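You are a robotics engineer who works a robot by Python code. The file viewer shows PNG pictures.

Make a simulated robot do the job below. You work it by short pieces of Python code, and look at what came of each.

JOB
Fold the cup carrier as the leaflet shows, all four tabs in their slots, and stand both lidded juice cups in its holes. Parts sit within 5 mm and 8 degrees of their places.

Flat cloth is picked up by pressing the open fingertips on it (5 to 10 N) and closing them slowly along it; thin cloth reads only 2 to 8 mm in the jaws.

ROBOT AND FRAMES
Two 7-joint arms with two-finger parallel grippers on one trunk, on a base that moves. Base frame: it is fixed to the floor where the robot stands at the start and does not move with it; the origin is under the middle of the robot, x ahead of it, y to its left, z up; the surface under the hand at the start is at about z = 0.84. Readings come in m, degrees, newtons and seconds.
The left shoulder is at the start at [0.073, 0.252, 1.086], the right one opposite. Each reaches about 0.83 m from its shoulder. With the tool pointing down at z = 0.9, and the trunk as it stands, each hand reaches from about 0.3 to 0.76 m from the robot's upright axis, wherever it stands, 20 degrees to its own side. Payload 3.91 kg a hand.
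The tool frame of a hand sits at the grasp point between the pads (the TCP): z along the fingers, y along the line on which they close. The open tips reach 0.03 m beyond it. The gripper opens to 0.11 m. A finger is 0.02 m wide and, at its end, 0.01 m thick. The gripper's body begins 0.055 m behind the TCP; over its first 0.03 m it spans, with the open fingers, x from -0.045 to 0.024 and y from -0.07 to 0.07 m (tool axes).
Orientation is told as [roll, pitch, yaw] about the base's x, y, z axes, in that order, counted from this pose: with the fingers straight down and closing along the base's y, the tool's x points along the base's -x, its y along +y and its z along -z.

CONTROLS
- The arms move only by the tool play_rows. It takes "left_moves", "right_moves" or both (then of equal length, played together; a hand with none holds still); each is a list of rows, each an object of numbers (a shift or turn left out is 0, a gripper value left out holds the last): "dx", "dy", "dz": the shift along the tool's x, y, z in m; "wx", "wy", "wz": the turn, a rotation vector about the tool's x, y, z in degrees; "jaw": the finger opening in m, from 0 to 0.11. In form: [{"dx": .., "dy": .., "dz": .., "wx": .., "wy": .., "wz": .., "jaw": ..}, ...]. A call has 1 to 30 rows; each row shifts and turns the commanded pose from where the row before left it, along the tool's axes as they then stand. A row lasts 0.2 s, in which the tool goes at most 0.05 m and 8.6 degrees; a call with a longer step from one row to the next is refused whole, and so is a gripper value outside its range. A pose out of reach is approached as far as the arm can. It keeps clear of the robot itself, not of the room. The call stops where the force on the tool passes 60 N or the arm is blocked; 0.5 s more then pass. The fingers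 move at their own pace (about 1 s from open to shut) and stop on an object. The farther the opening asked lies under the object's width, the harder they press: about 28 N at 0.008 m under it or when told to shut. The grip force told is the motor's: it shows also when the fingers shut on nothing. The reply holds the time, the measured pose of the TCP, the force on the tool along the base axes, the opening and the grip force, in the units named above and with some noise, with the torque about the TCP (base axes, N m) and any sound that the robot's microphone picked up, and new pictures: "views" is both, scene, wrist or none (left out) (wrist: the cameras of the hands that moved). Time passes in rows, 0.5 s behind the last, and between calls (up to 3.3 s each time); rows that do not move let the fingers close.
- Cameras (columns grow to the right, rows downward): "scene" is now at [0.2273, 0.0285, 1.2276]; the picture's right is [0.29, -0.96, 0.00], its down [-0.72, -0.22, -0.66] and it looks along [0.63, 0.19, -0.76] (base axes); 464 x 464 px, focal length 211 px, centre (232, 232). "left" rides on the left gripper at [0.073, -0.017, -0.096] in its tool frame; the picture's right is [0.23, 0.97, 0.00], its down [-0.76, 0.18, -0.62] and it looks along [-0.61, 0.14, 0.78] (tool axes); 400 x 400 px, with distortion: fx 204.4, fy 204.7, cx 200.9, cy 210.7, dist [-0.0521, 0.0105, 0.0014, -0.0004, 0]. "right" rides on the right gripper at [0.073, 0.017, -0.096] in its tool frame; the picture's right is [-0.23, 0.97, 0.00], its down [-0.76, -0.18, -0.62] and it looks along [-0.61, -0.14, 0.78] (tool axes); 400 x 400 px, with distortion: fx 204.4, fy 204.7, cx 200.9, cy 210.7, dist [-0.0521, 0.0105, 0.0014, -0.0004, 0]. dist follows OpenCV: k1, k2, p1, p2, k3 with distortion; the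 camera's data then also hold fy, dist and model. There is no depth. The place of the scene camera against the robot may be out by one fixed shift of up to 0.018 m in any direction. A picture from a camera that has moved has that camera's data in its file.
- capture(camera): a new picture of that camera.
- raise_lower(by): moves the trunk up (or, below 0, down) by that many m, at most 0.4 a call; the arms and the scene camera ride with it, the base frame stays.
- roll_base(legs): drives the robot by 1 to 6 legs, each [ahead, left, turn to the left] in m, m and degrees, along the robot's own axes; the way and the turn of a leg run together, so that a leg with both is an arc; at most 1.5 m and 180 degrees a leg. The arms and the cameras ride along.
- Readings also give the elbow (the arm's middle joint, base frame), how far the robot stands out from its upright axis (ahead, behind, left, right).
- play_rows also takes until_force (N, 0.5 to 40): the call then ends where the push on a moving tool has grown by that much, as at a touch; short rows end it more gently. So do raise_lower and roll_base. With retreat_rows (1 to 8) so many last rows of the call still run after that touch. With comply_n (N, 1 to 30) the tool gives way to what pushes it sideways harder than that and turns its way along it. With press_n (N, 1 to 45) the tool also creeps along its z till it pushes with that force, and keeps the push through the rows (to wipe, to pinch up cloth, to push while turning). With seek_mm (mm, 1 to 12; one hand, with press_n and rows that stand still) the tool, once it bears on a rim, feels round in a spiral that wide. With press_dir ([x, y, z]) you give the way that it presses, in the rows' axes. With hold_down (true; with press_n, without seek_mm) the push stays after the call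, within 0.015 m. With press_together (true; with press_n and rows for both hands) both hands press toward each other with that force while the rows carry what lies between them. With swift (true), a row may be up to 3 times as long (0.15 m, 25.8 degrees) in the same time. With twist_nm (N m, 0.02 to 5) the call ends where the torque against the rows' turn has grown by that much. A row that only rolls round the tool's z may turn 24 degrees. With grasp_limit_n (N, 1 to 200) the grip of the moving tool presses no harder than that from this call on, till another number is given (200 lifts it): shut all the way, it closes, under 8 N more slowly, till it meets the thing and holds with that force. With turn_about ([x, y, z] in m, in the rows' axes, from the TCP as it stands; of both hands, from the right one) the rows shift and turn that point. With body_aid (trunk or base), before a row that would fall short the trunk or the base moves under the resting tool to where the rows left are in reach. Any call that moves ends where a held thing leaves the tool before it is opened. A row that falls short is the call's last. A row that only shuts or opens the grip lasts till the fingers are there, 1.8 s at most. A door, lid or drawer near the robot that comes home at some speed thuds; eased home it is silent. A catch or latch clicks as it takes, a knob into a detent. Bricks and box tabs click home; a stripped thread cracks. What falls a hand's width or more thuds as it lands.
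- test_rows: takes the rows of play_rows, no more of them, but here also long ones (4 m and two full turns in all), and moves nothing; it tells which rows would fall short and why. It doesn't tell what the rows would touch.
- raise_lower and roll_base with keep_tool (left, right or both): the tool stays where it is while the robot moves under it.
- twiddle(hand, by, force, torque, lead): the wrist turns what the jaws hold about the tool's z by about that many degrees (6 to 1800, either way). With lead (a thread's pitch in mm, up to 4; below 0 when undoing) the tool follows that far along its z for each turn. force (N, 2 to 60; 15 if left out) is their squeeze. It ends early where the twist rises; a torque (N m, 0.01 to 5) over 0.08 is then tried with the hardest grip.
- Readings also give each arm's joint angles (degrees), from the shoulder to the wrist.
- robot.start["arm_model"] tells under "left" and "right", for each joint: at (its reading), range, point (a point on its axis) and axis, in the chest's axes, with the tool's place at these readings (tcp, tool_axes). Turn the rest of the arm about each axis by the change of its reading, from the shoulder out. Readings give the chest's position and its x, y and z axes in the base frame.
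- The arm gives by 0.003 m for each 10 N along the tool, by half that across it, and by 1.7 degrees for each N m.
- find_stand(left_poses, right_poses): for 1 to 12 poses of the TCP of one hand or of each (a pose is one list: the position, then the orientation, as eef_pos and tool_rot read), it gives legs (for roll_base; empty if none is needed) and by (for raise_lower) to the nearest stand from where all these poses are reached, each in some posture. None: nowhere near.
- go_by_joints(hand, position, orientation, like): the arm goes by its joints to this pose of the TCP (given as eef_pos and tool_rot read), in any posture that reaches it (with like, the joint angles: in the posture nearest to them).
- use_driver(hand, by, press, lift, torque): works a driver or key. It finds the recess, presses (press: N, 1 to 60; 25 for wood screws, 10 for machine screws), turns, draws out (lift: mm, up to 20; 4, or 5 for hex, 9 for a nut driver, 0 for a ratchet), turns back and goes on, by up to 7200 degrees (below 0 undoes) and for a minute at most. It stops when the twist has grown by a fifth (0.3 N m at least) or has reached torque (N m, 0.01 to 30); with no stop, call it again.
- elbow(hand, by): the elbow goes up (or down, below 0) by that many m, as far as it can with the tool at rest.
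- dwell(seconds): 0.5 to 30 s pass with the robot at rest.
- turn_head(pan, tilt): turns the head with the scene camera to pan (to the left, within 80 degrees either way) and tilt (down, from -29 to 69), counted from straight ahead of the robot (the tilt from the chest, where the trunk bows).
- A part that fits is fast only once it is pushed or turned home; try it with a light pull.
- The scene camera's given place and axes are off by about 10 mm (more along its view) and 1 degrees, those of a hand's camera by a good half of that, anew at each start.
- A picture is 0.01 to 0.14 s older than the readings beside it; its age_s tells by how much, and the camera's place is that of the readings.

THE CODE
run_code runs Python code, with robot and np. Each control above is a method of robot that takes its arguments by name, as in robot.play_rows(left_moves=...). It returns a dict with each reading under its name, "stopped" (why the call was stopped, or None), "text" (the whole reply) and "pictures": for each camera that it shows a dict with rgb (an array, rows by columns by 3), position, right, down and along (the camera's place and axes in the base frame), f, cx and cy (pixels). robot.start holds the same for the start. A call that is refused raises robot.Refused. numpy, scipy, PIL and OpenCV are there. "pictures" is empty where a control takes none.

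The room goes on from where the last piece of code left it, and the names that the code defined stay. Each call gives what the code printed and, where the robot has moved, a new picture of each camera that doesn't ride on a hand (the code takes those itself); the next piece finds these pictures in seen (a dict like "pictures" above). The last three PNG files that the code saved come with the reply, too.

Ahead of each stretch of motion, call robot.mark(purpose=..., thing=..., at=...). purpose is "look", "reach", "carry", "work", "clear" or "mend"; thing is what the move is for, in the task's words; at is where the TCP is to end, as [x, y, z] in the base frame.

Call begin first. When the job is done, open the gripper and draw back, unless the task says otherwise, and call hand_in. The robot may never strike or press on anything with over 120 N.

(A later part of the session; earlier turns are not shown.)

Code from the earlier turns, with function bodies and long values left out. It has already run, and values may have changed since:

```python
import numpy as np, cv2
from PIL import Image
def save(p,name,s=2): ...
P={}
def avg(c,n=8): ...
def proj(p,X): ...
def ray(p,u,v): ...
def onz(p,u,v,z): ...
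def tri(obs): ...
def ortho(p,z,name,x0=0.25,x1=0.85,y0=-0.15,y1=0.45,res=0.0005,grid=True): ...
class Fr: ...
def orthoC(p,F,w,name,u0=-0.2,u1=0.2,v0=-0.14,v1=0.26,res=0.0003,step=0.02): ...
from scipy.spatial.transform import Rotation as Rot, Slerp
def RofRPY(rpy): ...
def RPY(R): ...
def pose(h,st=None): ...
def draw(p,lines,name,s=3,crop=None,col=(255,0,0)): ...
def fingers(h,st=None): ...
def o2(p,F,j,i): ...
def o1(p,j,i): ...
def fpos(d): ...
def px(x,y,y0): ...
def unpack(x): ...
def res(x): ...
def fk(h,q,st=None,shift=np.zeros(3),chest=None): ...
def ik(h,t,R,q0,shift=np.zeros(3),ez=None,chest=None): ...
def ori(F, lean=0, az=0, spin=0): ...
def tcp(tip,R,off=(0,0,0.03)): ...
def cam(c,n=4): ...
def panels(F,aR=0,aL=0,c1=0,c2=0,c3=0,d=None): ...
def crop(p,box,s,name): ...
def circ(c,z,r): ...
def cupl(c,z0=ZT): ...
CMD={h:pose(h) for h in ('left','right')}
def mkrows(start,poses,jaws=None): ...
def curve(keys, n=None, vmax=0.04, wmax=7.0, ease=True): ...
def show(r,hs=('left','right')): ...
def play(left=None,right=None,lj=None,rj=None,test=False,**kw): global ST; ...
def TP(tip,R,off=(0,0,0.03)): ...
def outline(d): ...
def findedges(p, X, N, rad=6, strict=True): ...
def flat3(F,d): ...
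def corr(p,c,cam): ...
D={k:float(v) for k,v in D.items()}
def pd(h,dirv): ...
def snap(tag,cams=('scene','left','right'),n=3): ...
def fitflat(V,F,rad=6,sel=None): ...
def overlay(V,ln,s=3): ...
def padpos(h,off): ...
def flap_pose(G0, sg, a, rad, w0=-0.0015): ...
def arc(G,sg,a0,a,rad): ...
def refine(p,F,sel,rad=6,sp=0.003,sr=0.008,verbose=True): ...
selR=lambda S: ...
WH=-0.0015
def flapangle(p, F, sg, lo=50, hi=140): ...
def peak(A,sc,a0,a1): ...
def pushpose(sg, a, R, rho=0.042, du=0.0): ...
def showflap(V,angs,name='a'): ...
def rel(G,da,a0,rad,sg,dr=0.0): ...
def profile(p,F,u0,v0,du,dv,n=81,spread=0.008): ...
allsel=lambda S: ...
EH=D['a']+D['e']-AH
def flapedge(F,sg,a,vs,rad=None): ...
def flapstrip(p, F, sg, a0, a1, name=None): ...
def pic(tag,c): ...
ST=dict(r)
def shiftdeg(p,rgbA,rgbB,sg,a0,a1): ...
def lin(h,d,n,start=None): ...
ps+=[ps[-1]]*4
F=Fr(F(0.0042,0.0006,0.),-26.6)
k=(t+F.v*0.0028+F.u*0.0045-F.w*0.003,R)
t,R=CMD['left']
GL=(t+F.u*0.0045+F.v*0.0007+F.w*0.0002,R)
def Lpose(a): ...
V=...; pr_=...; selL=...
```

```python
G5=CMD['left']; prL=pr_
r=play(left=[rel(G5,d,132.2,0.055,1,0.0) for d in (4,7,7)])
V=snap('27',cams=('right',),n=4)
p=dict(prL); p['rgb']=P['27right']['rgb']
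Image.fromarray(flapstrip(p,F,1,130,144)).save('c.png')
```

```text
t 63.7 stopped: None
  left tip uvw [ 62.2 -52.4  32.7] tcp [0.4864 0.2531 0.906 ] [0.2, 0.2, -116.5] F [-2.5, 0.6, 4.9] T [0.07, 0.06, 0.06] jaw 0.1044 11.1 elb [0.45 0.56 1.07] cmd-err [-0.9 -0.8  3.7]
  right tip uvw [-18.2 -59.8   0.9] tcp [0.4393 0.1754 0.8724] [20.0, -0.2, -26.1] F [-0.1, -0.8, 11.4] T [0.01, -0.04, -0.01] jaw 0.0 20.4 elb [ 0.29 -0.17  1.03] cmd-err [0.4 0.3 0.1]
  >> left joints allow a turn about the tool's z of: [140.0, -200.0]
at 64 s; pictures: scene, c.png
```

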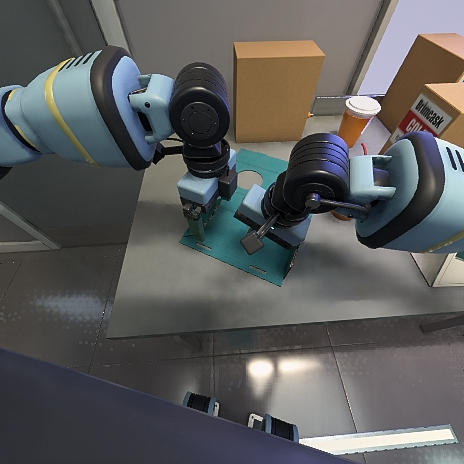

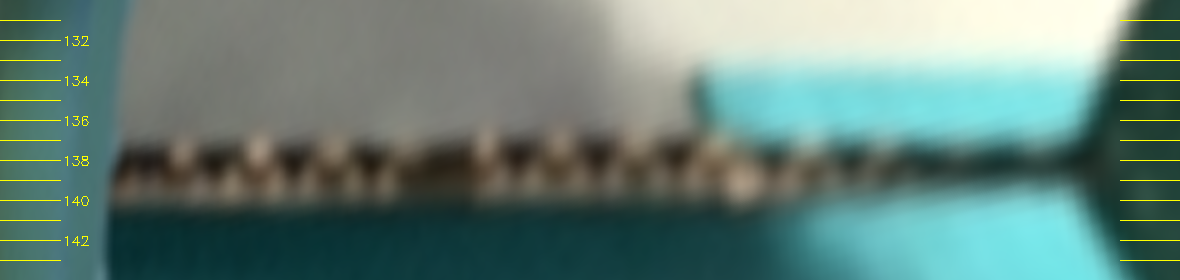

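```python
G6=CMD['left']
r=play(left=[rel(G6,d,138.5,0.055,1,0.0) for d in (-6,-20,-35,-46,-50,-50)])
V=snap('28',cams=('left',),n=4)
pl_=refine(V['left'],F,selL)
Image.fromarray(flapstrip(pl_,F,1,82,100)).save('c.png')
```

```text
t 65.3 stopped: None
  left tip uvw [103.1 -52.4  50. ] tcp [0.5047 0.2899 0.9233] [0.5, -0.1, -116.5] F [-1.2, -0.9, 5.6] T [-0.01, -0.02, -0.01] jaw 0.1044 11.2 elb [0.44 0.59 1.08] cmd-err [-1.6 -2.1  2.4]
  right tip uvw [-18.2 -59.8   0.8] tcp [0.4392 0.1753 0.8723] [20.2, -0.3, -26.1] F [2.0, 0.7, 12.2] T [0.07, -0.06, 0.03] jaw 0.0 20.3 elb [ 0.29 -0.17  1.03] cmd-err [0.3 0.2 0. ]
  >> left joints allow a turn about the tool's z of: [130.0, -200.0]
refine 40 [ 0.0019  0.0008  0.0004 -0.0048 -0.0007  0.0012] rms 0.19
at 65 s; pictures: scene, c.png
```

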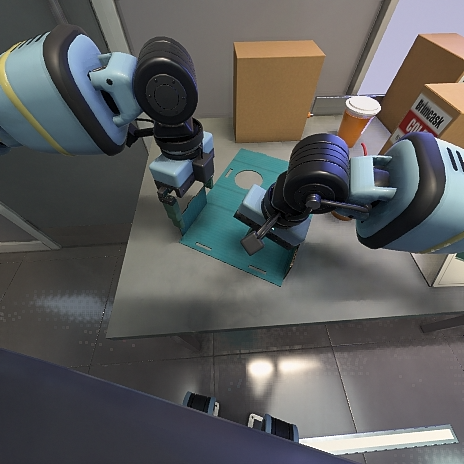

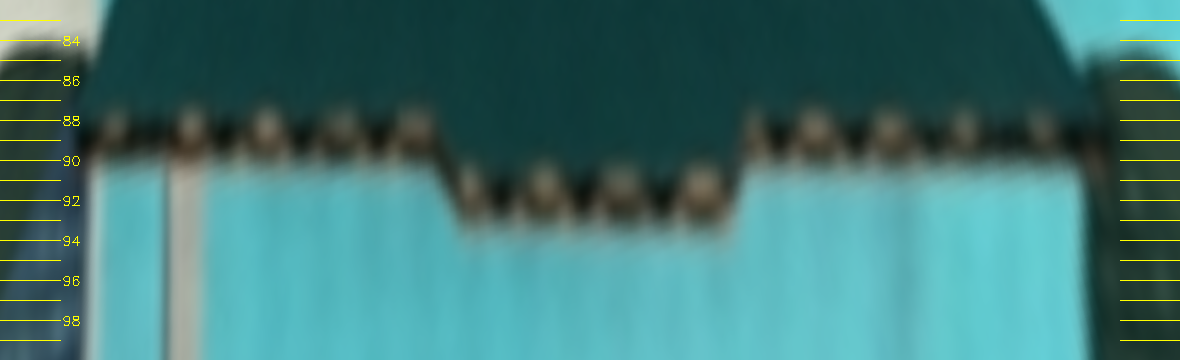

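```python
G7=CMD['left']
robot.mark(purpose="clear",thing="left end flap",at=list(map(float,G7[0])))
r=play(left=[rel(G7,0.7,89,0.055,1,0.001)]*2,lj=[None,0.11])
CMD['left']=pose('left')
tR,RR=pose('right'); CMD['right']=(tR-[0,0,0.004],RR)
Rw=ori(F); UW=0.1057; VW=D['h']+D['t']/2
t0,R0_=CMD['left']
kl=[CMD['left'],(t0+[0,0,0.024],R0_),TP(F(0.108,0.02,0.078),ori(F,0,0,-55)),TP(F(UW,0.095,0.045),ori(F,0,0,-15)),TP(F(UW,VW,0.011),Rw)]
RH2=ori(F,40,-20,20)
kr=[CMD['right'],(tR+[0,0,0.008],RR),TP(F(-0.02,-0.064,0.007),RH2,(0.01,0,0.03))]
pl=[kl[1]]+curve(kl[1:],14); pr=[(tR+[0,0,0.002],RR),kr[1]]+curve(kr[1:],10)
for ps,h in ((pl,'left'),(pr,'right')): print(max(np.linalg.norm([r_['wx'],r_['wy'],r_['wz']]) for r_ in mkrows(CMD[h],ps)))
print(np.round([F.inv(t+R@[0,0,0.03])*1000 for t,R in pl]))
play(pl,pr,[None]*4+[0.05],None,test=True)
def webpose(a,ratio=0.64):
    ar=np.radians(a); R=ori(F,a*ratio,0)
    return TP(F(UW,VW*np.cos(ar),WH+VW*np.sin(ar)),R,(0,0,0.0285))
play(pl+[webpose(a) for a in (0,20,40,60,80,90)],pr,[None]*4+[0.05],None,test=True)
```

```text
t 66.1 stopped: None
  left tip uvw [104.4 -52.   46.4] tcp [0.5057 0.2907 0.9197] [0.1, 0.1, -116.6] F [-0.8, -0.5, 0.5] T [0.0, 0.03, 0.04] jaw 0.11 0.0 elb [0.44 0.59 1.08] cmd-err [-0.3 -0.7 -2.2]
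  right tip uvw [-18.3 -59.8   0.8] tcp [0.4392 0.1753 0.8723] [20.1, -0.3, -26.1] F [-0.4, 1.5, 11.8] T [0.06, -0.03, -0.01] jaw 0.0 20.1 elb [ 0.29 -0.17  1.03] cmd-err [0.3 0.2 0. ]
  >> left joints allow a turn about the tool's z of: [130.0, -200.0]
7.200029123071658
5.326581141019738
[[104. -52.  70.]
 [105. -44.  73.]
 [106. -29.  75.]
 [107. -14.  77.]
 [108.   0.  78.]
 [108.  15.  78.]
 [108.  29.  77.]
 [108.  43.  74.]
 [107.  58.  69.]
 [106.  71.  62.]
 [106.  84.  53.]
 [106.  96.  44.]
 [106. 106.  30.]
 [106. 113.  17.]
 [106. 116.  11.]]
every row is in reach
every row is in reach
at 66 s; pictures: scene
```

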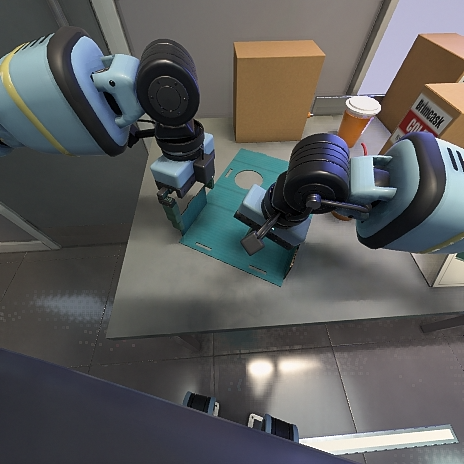

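```python
V=snap('29',cams=('left',),n=4); pl_=refine(V['left'],F,selL); im1=flapstrip(pl_,F,1,84,97)
pl2=[(t0+[0,0,0.014],R0_),(t0+[0,0,0.025],R0_)]+pl[1:]
robot.mark(purpose="reach",thing="top panel, beside the left cup hole, to raise the back wall",at=list(map(float,pl2[-1][0]-[0,0,0.014])))
r=play(pl2,pr,[None]*6+[0.05],None,grasp_limit_n=200)
CMD['left']=pose('left'); CMD['right']=pose('right')
robot.mark(purpose="work",thing="hold the carrier's floor panel down",at=list(map(float,CMD['right'][0]-[0,0,0.006])))
ps=lin('right',[0,0,-0.003],1)*5
r=play(right=ps,press_n=20,press_dir=pd('right',[0,0,-1]),hold_down=True)
V=snap('30',n=4)
for c in V:
    Fn=fitflat({c:V[c]},F,6,sel=selL); print(c,F.inv(Fn.o))
overlay(V,list(panels(F,90,90).values()))
Image.fromarray(im1).save('c.png'); draw(V['left'],list(panels(F,90,90).values())+fingers('left'),'left.png',3); draw(V['scene'],list(panels(F,90,90).values())+fingers('left')+fingers('right'),'scene.png',3)
```

```text
refine 42 [ 0.0011  0.0007 -0.0004 -0.0045 -0.0015  0.0013] rms 0.18
t 70.3 stopped: None
  left tip uvw [104.8 115.9  12. ] tcp [0.6562 0.2159 0.8853] [-0.2, 0.1, -26.6] F [-0.2, -0.3, 0.0] T [-0.02, 0.0, -0.02] jaw 0.0503 0.0 elb [0.46 0.45 1.07] cmd-err [-0.1 -0.9  1. ]
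  right tip uvw [-19.2 -57.2  11.3] tcp [0.4269 0.1848 0.8778] [-0.4, -39.3, -6.3] F [0.0, -0.2, 0.3] T [0.01, -0.01, 0.0] jaw 0.0 20.1 elb [ 0.32 -0.1   1.09] cmd-err [-0.9 -1.4 -1.9]
  >> left joints allow a turn about the tool's z of: [200.0, -140.0]
  >> right joints allow a turn about the tool's z of: [280.0, -120.0]
t 71.5 stopped: None
  left tip uvw [104.4 114.6  13.5] tcp [0.6547 0.2161 0.8868] [0.0, -0.1, -26.5] F [0.1, -0.1, -0.5] T [-0.01, 0.02, -0.01] jaw 0.0503 0.1 elb [0.46 0.45 1.07] cmd-err [-1.5  0.2  1.5]
  right tip uvw [-19.2 -58.2   4.9] tcp [0.4257 0.1852 0.8711] [-0.3, -40.2, -6.3] F [-1.2, -3.2, 19.9] T [-0.14, -0.19, -0.02] jaw 0.0 20.3 elb [ 0.32 -0.1   1.08] cmd-err [-1.2  0.4 -3.7]
  >> right joints allow a turn about the tool's z of: [270.0, -120.0]
fit [  0.5051   0.1733 -26.6699] 57 0.27995541348204805
scene [-0.0009 -0.      0.    ]
fit [  0.5074   0.1747 -26.8352] 35 0.3764772188729191
left [0.0014 0.0013 0.    ]
fit [  0.5063   0.1746 -26.4786] 33 0.6707722088860936
right [0.0008 0.0004 0.    ]
at 72 s; pictures: scene, c.png, left.png, scene.png
```

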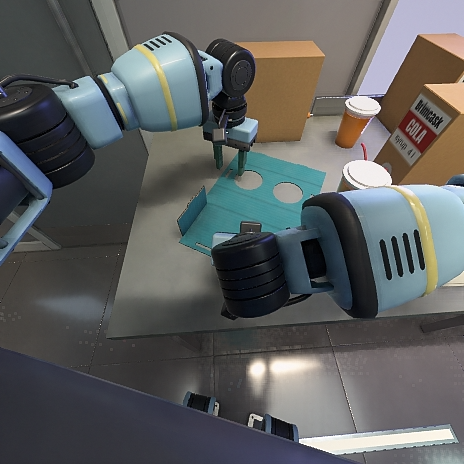

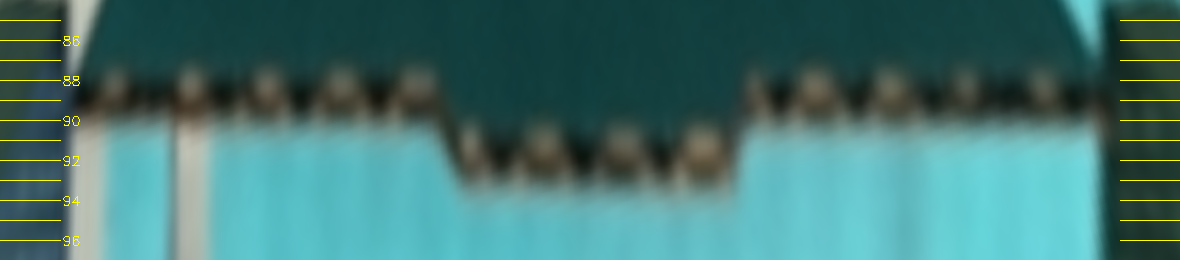

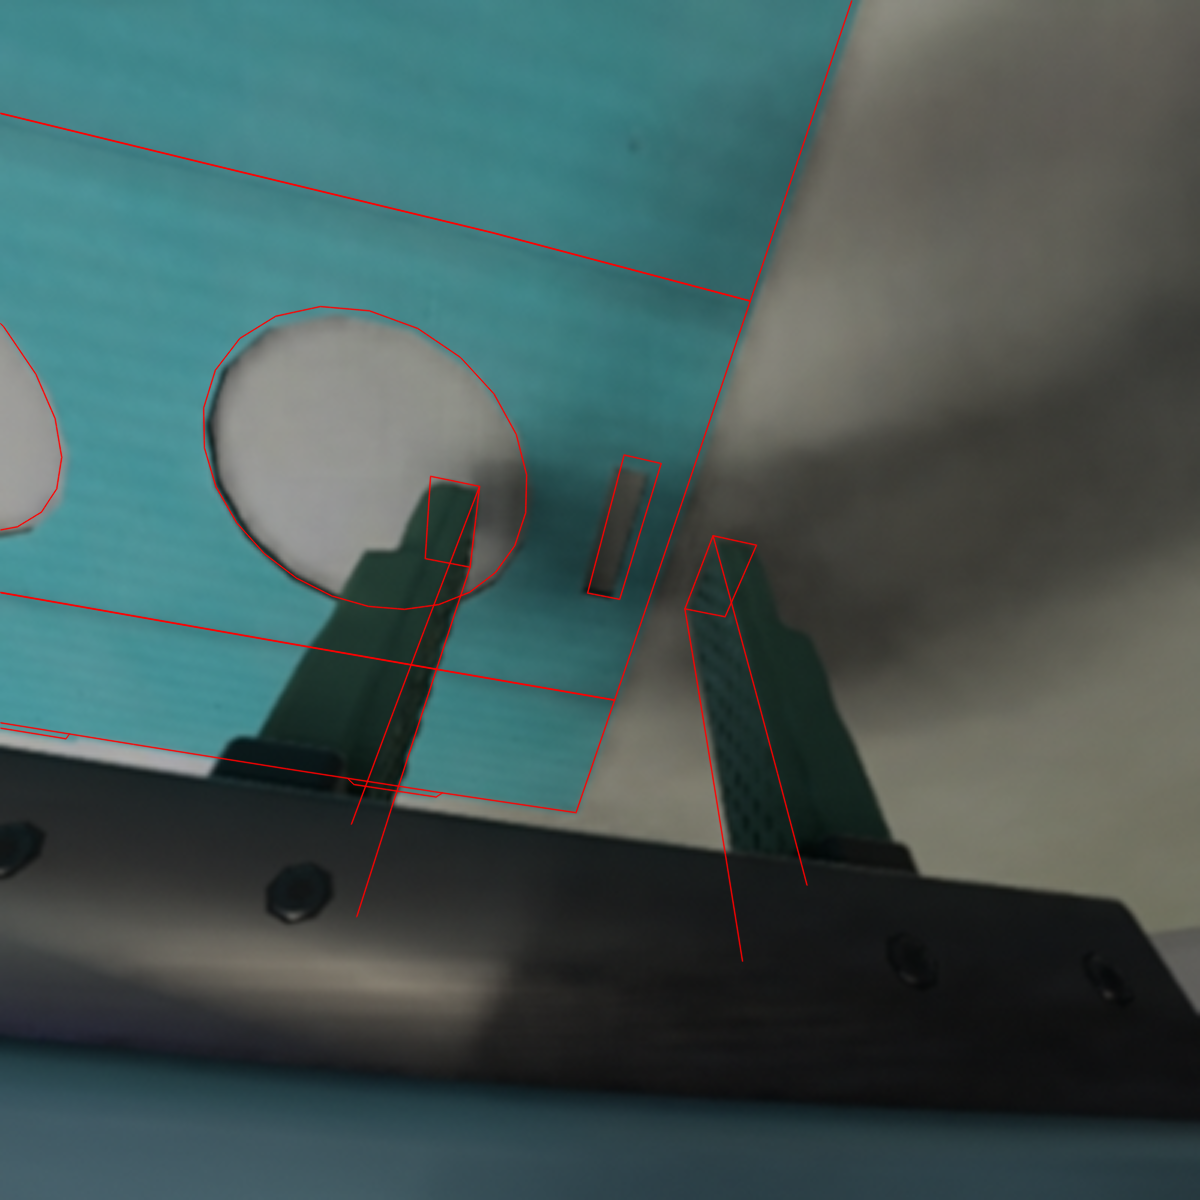

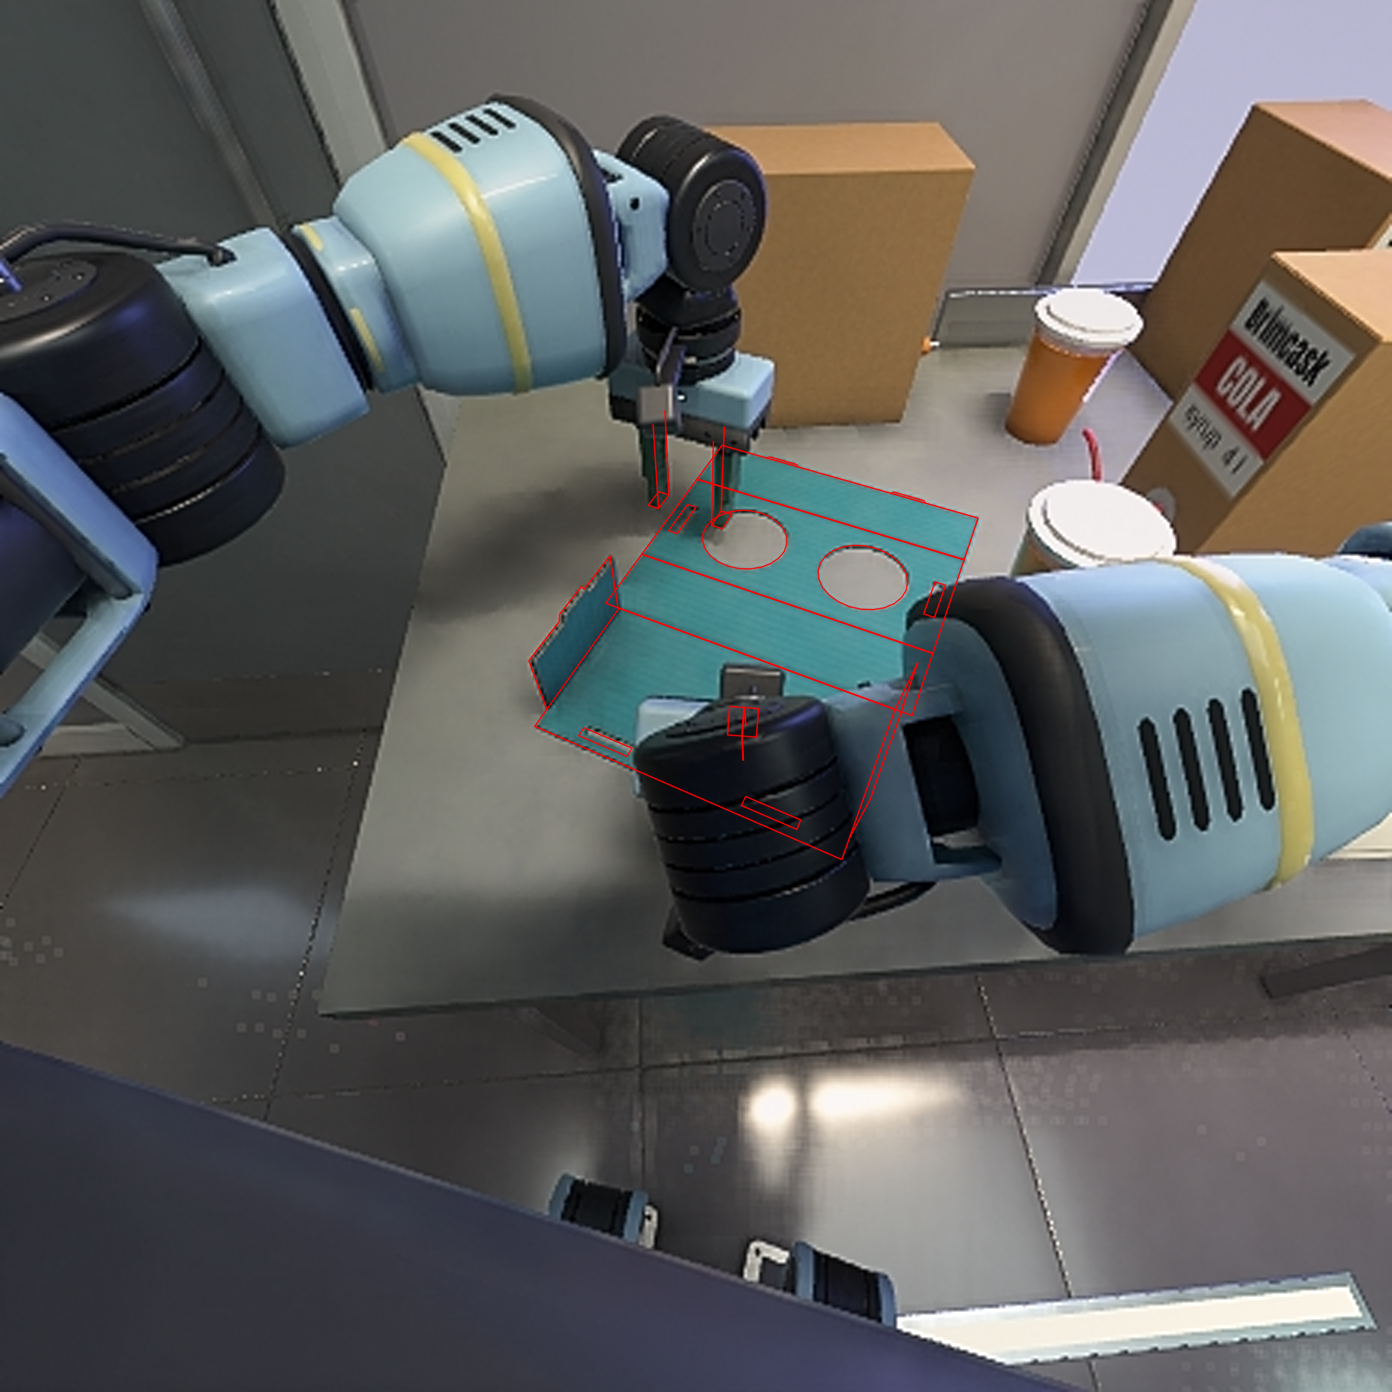

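```python
t,R=pose('left'); CMD['left']=(t,R)
k=(t+F.u*0.0015+F.v*0.002-F.w*0.010,R)
robot.mark(purpose="reach",thing="top panel, beside the left cup hole, to raise the back wall",at=list(map(float,k[0]-[0,0,0.006])))
r=play(left=curve([CMD['left'],k],3,ease=False)+lin('left',[0,0,-0.011],8,k),until_force=2.5)
r=play(left=[CMD['left']],lj=0.0,grasp_limit_n=14)
V=snap('31',cams=('left',),n=3); draw(V['left'],list(panels(F,90,90).values())+fingers('left'),'left.png',3)
```

```text
t 74.0 stopped: stopped in row 10 (left hand): the force on the tool changed by as much as was asked; the commanded pose now lies on the row's line, as far along as the tool got
  left tip uvw [106.2 116.5  -3. ] tcp [0.6572 0.2169 0.8703] [0.0, -0.1, -26.5] F [0.2, 1.2, 0.2] T [0.07, 0.03, 0.01] jaw 0.0504 0.8 elb [0.46 0.45 1.07] cmd-err [0.  0.4 4.5]
  right tip uvw [-19.2 -58.2   4.9] tcp [0.4257 0.1852 0.8711] [-0.3, -40.2, -6.3] F [-0.2, -2.7, 18.3] T [-0.11, -0.23, -0.01] jaw 0.0 20.4 elb [ 0.32 -0.1   1.08] cmd-err [0. 0. 0.]
  >> left joints allow a turn about the tool's z of: [200.0, -140.0]
  >> stopped in row 10 (left hand): the force on the tool changed by as much as was asked; the commanded pose now lies on the row's line, as far along as the tool got
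t 75.1 stopped: None
  left tip uvw [106.4 116.8  -2.9] tcp [0.6575 0.2169 0.8704] [0.1, -0.2, -26.4] F [3.6, -0.5, 0.4] T [-0.03, -0.02, -0.02] jaw 0.036 13.1 elb [0.46 0.45 1.07] cmd-err [0.3 0.  0.1]
  right tip uvw [-19.1 -58.2   4.9] tcp [0.4257 0.1853 0.8711] [-0.3, -40.2, -6.3] F [-1.8, -2.8, 20.0] T [-0.13, -0.21, -0.05] jaw 0.0 19.3 elb [ 0.32 -0.1   1.08] cmd-err [0.  0.1 0. ]
  >> left joints allow a turn about the tool's z of: [200.0, -140.0]
at 75 s; pictures: scene, left.png
```

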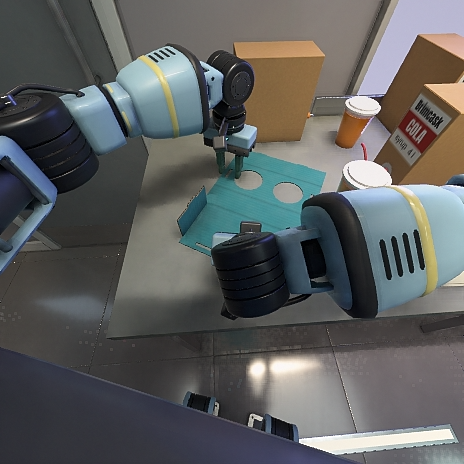

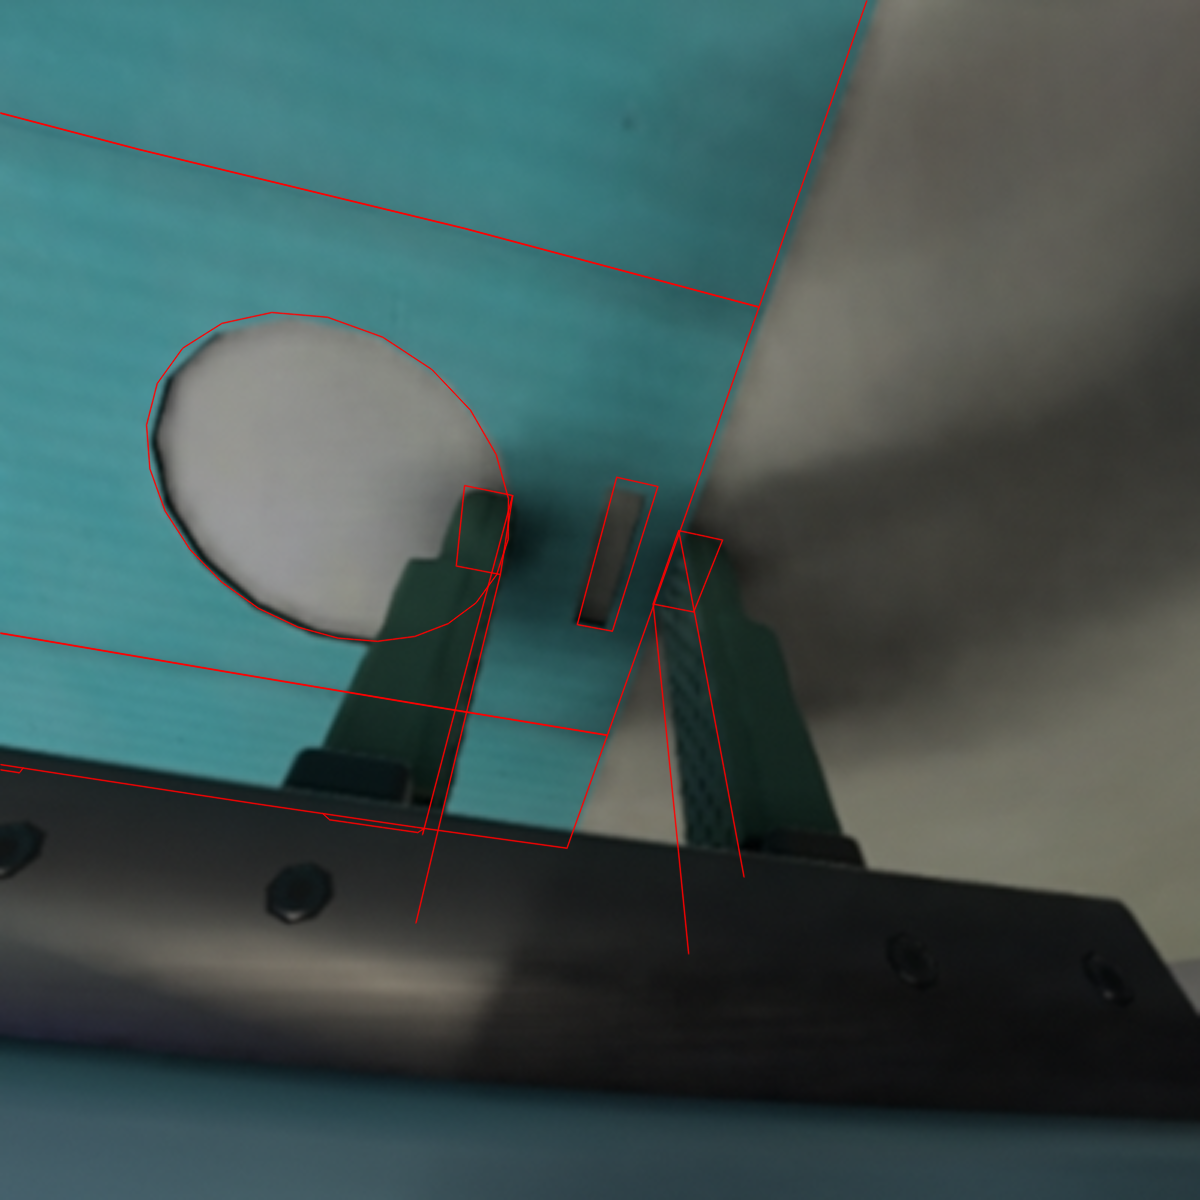

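```python
tW,RW=CMD['left']; pW=tW+RW@[0,0,0.0285]
def webpose(a,ratio=0.64,rad=0.1162):
    ar=np.radians(a); R=Rot.from_rotvec(-F.u*np.radians(a*ratio)).as_matrix()@RW
    p=pW+F.v*rad*(np.cos(ar)-1)+F.w*rad*np.sin(ar)
    return (p-R@[0,0,0.0285],R)
print(RPY(webpose(88)[1]),RPY(ori(F,88*0.64,0)))
ps=[webpose(a) for a in (2,6,13,22,32,42,52,62,71,78,83,86,86,86)]
robot.mark(purpose="work",thing="fold up the back wall",at=list(map(float,ps[-1][0])))
r=play(left=ps)
V=snap('32',n=4); overlay(V,list(panels(F,90,90,86).values()))
```

```text
[ -0.1505 -56.4199 -26.4192] [ -0.   -56.32 -26.6 ]
t 78.0 stopped: None
  left tip uvw [107.4  10.5 113.4] tcp [0.5411 0.2763 0.974 ] [0.3, -54.7, -26.8] F [1.9, 2.6, -6.4] T [0.29, 0.05, -0.01] jaw 0.0353 12.1 elb [0.4  0.65 1.06] cmd-err [ 1.4  0.6 -0. ]
  right tip uvw [-18.8 -58.4   4.9] tcp [0.4257 0.1857 0.8712] [-0.3, -40.1, -6.3] F [-1.9, -1.7, 21.0] T [-0.12, -0.18, -0.06] jaw 0.0 19.7 elb [ 0.32 -0.1   1.08] cmd-err [0.  0.5 0.1]
  >> left joints allow a turn about the tool's z of: [290.0, -180.0]
at 78 s; pictures: scene, scene.png, left.png, right.png
```

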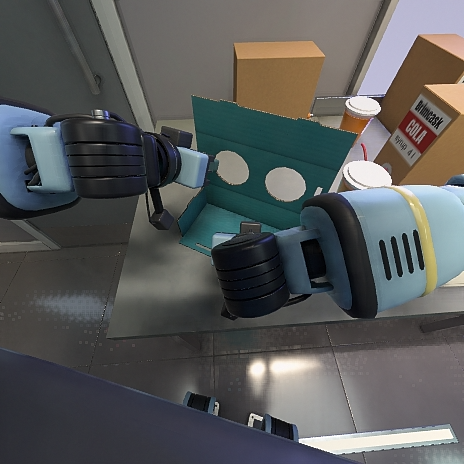

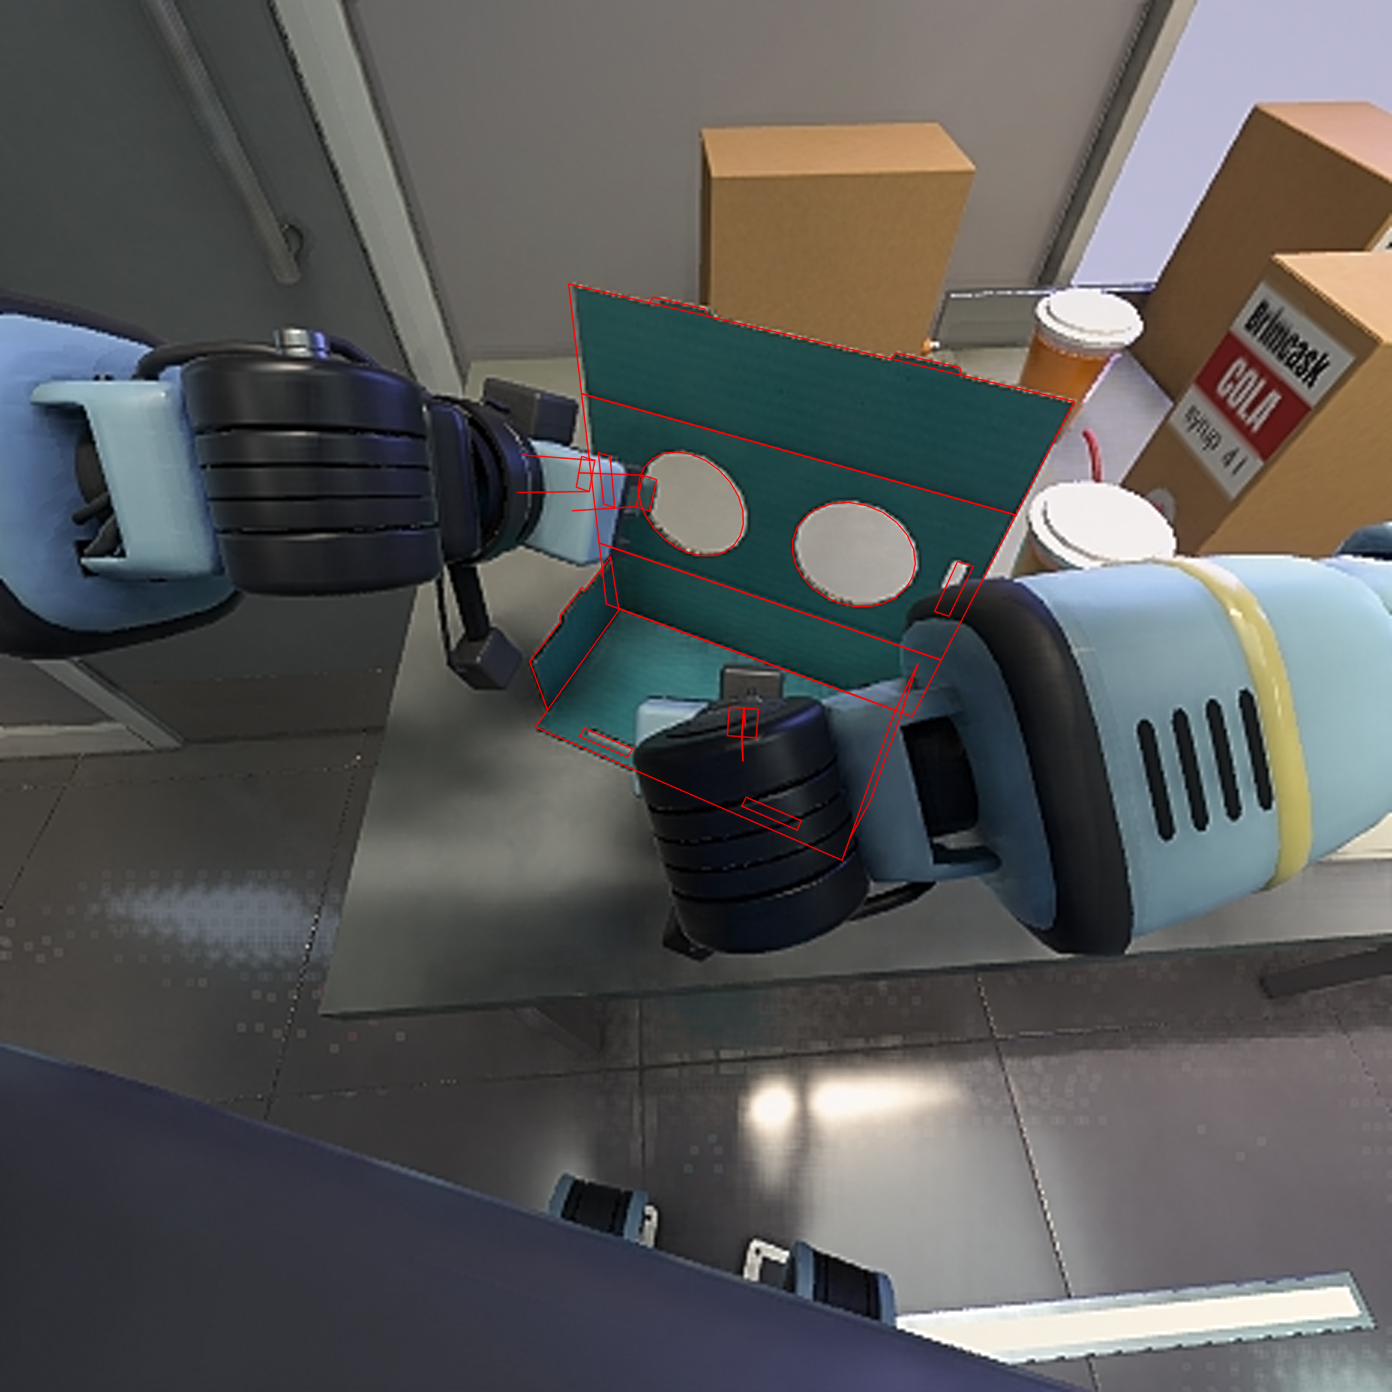

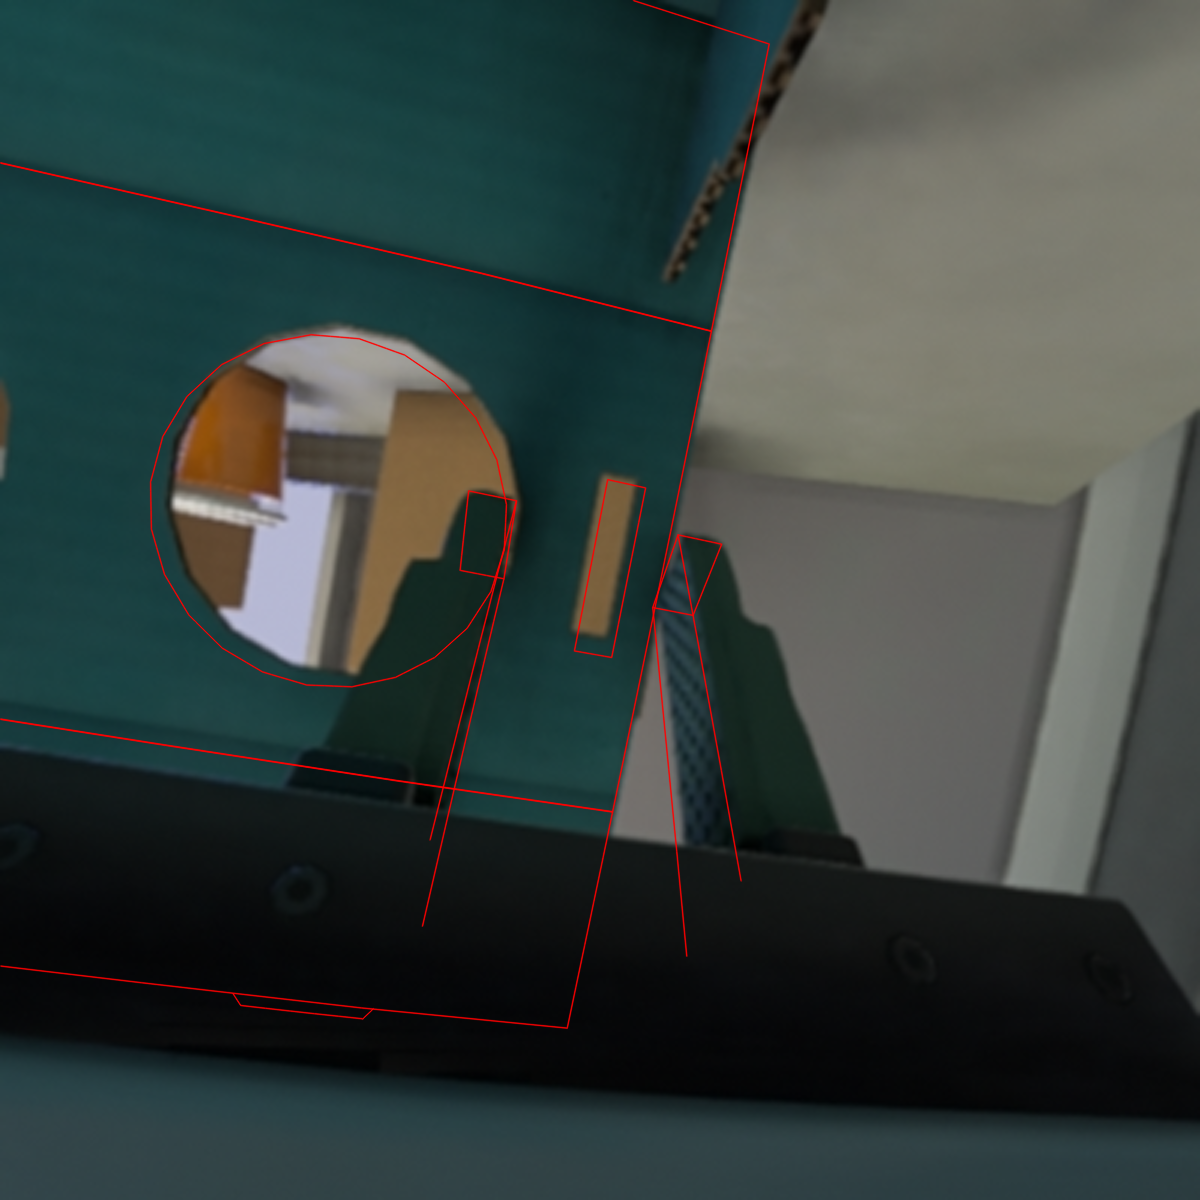

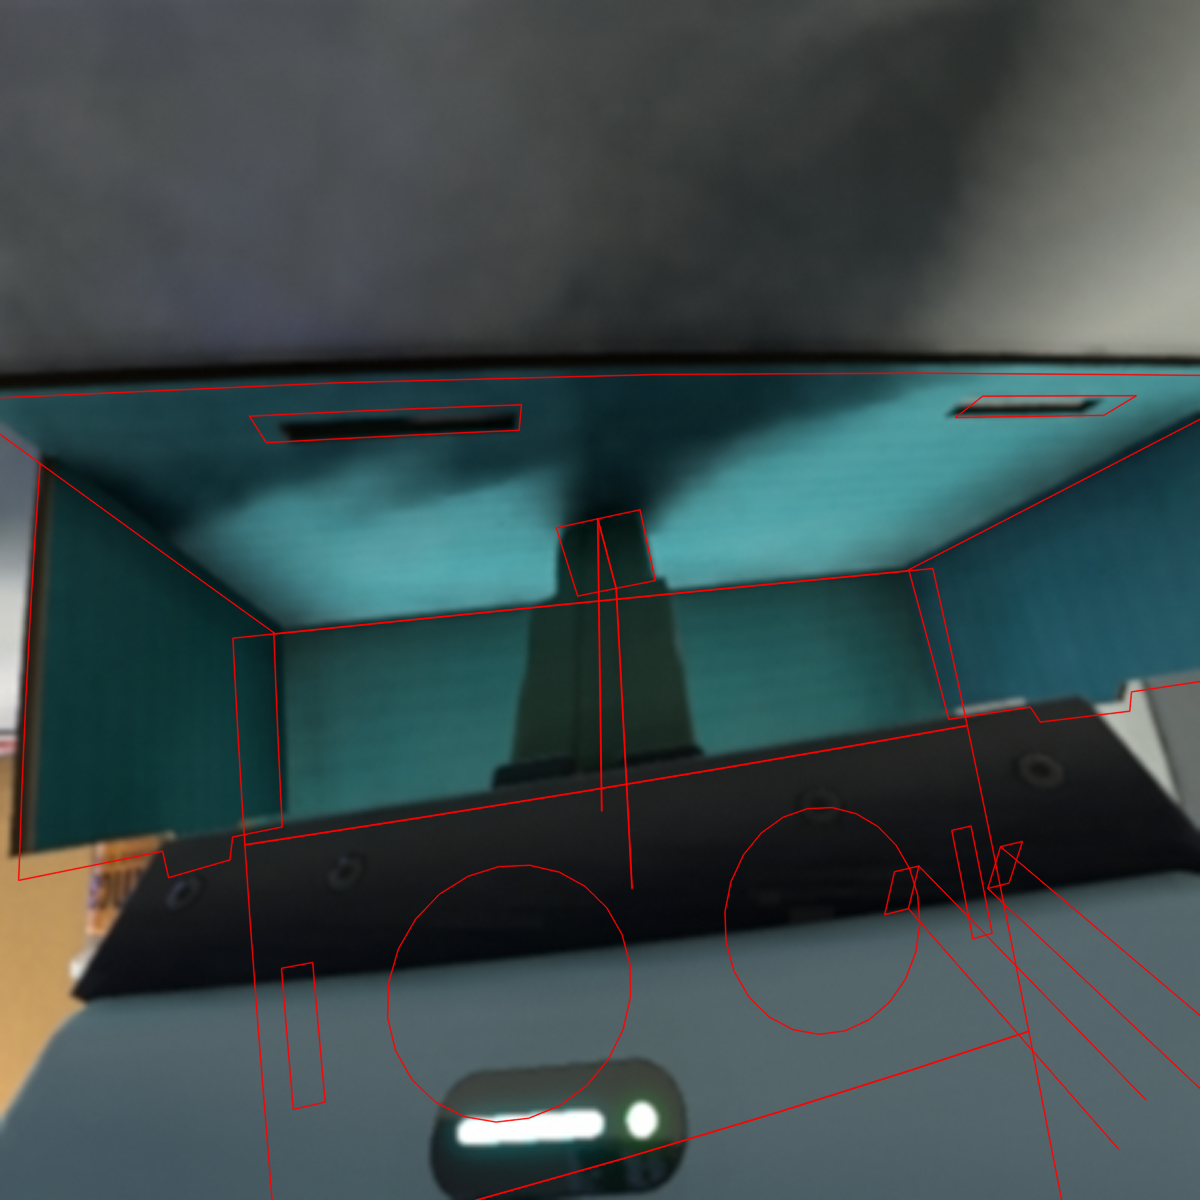

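```python
def armspheres(h,q,st=None):
    t,R,pts=fk(h,q,st); w=pts[5]; el=pts[3]; d=(el-w)/np.linalg.norm(el-w); S=[]
    for s,r_ in ((0,0.05),(0.04,0.04),(0.095,0.062),(0.125,0.062),(0.16,0.055),(0.21,0.04),(0.26,0.05),(0.31,0.06)): S.append((w+d*s,r_))
    for s in (-0.15,-0.115): S.append((t+R@[0,0,s],0.04))
    for x,y,z,r_ in ((-0.03,0,-0.07,0.02),(-0.03,0,-0.09,0.02),(0,0.035,-0.07,0.025),(0,-0.035,-0.07,0.025),(0,0.035,-0.09,0.025),(0,-0.035,-0.09,0.025),(0.075,0.017*(1 if h=='right' else -1),-0.1,0.022)): S.append((t+R@[x,y,z],r_))
    return S
def sphl(p,S):
    out=[]
    for c,r_ in S:
        d=c-p['position']; L=np.linalg.norm(d); d/=L; a=np.cross(d,[0,0,1]); a/=np.linalg.norm(a); b=np.cross(d,a)
        if L>r_*1.2: out.append([c+r_*(a*np.cos(t)+b*np.sin(t)) for t in np.linspace(0,2*np.pi,25)])
    return out
draw(V['scene'],sphl(V['scene'],armspheres('right',ST['right_joint angles'])+armspheres('left',ST['left_joint angles'])),'a.png',3)
def chainpts(c1,c2,c3):
    o=np.array([0,WH]);A=0;out=[]
    for L,c in ((D['h'],c1),(D['t'],c2),(D['fw']+0.003,c3)):
        A+=np.radians(c); e=np.array([np.cos(A),np.sin(A)])
        for s in np.linspace(0,L,8):
            for u in np.linspace(-0.124,0.124,26): out.append(F(u,*(o+e*s)))
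        o=o+e*L
    return np.array(out)
def clear(S,X): 
    d=[np.linalg.norm(X-c,axis=1).min()-r_ for c,r_ in S]; return round(min(d)*1000),int(np.argmin(d))
tR,RR=pose('right'); q0=np.array(ST['right_joint angles'])
for ez in (None,1.16,1.22):
    q=q0 if ez is None else ik('right',tR,RR,q0,ez=ez)[0]
    S=armspheres('right',q); print(ez,np.round(q),np.round(fk('right',q)[2][3],2),[(c2,clear(S,chainpts(90,c2,5))) for c2 in (10,20,30,40,50,60)])
```

```text
None [ 121.    3. -103.  116. -134.   91.  -71.] [ 0.32 -0.1   1.08] [(10, (48, 3)), (20, (23, 3)), (30, (-1, 2)), (40, (-21, 2)), (50, (-21, 2)), (60, (-22, 8))]
1.16 [ 133.   -1. -113.  116. -127.   80.  -61.] [ 0.32 -0.08  1.15] [(10, (47, 3)), (20, (22, 3)), (30, (1, 2)), (40, (-12, 2)), (50, (-6, 2)), (60, (-21, 8))]
1.22 [ 143.   -6. -120.  116. -123.   70.  -54.] [ 0.31 -0.05  1.2 ] [(10, (55, 3)), (20, (32, 3)), (30, (11, 2)), (40, (1, 2)), (50, (1, 8)), (60, (-21, 8))]
at 78 s; pictures: a.png
```

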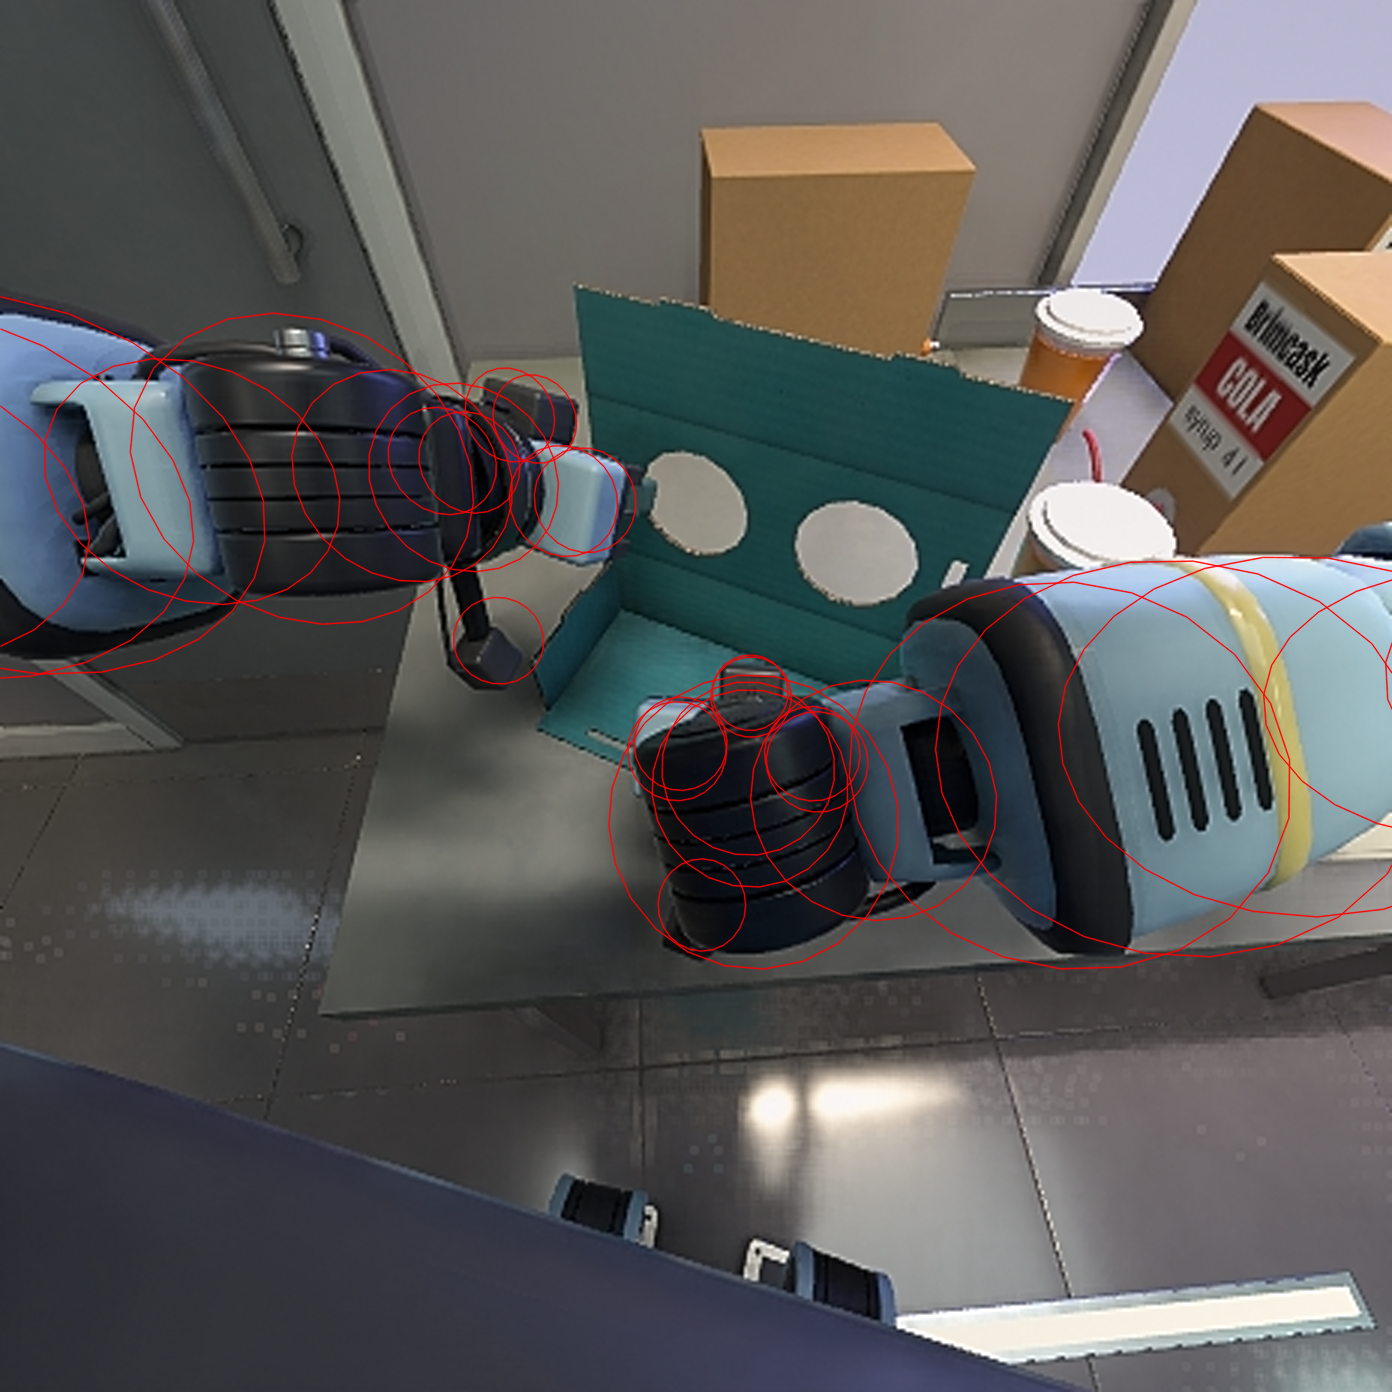

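```python
ps=[webpose(a) for a in (88,84,76,68,64,64)]
robot.mark(purpose="clear",thing="back wall: let go of the strip",at=list(map(float,ps[-1][0])))
r=play(left=ps,lj=[None]*5+[0.05],grasp_limit_n=200)
V=snap('33',cams=('scene','left'),n=3)
draw(V['scene'],sum([[panels(F,90,90,a)[k] for k in ('top','front')] for a in (55,62)],[]),'a.png',3)
```

```text
t 80.2 stopped: None
  left tip uvw [107.   52.4 100.6] tcp [0.5827 0.255  0.9666] [0.0, -40.9, -26.4] F [-0.6, -0.4, 0.4] T [0.0, -0.02, -0.03] jaw 0.0499 0.1 elb [0.42 0.62 1.08] cmd-err [ 0.5  0.5 -1.1]
  right tip uvw [-19.1 -57.7   4.9] tcp [0.4261 0.1852 0.8711] [-0.3, -40.4, -6.4] F [-0.7, -3.1, 19.1] T [-0.1, -0.23, -0.08] jaw 0.0 20.7 elb [ 0.32 -0.1   1.08] cmd-err [0.4 0.  0. ]
  >> left joints allow a turn about the tool's z of: [260.0, -180.0]
at 80 s; pictures: scene, a.png
```

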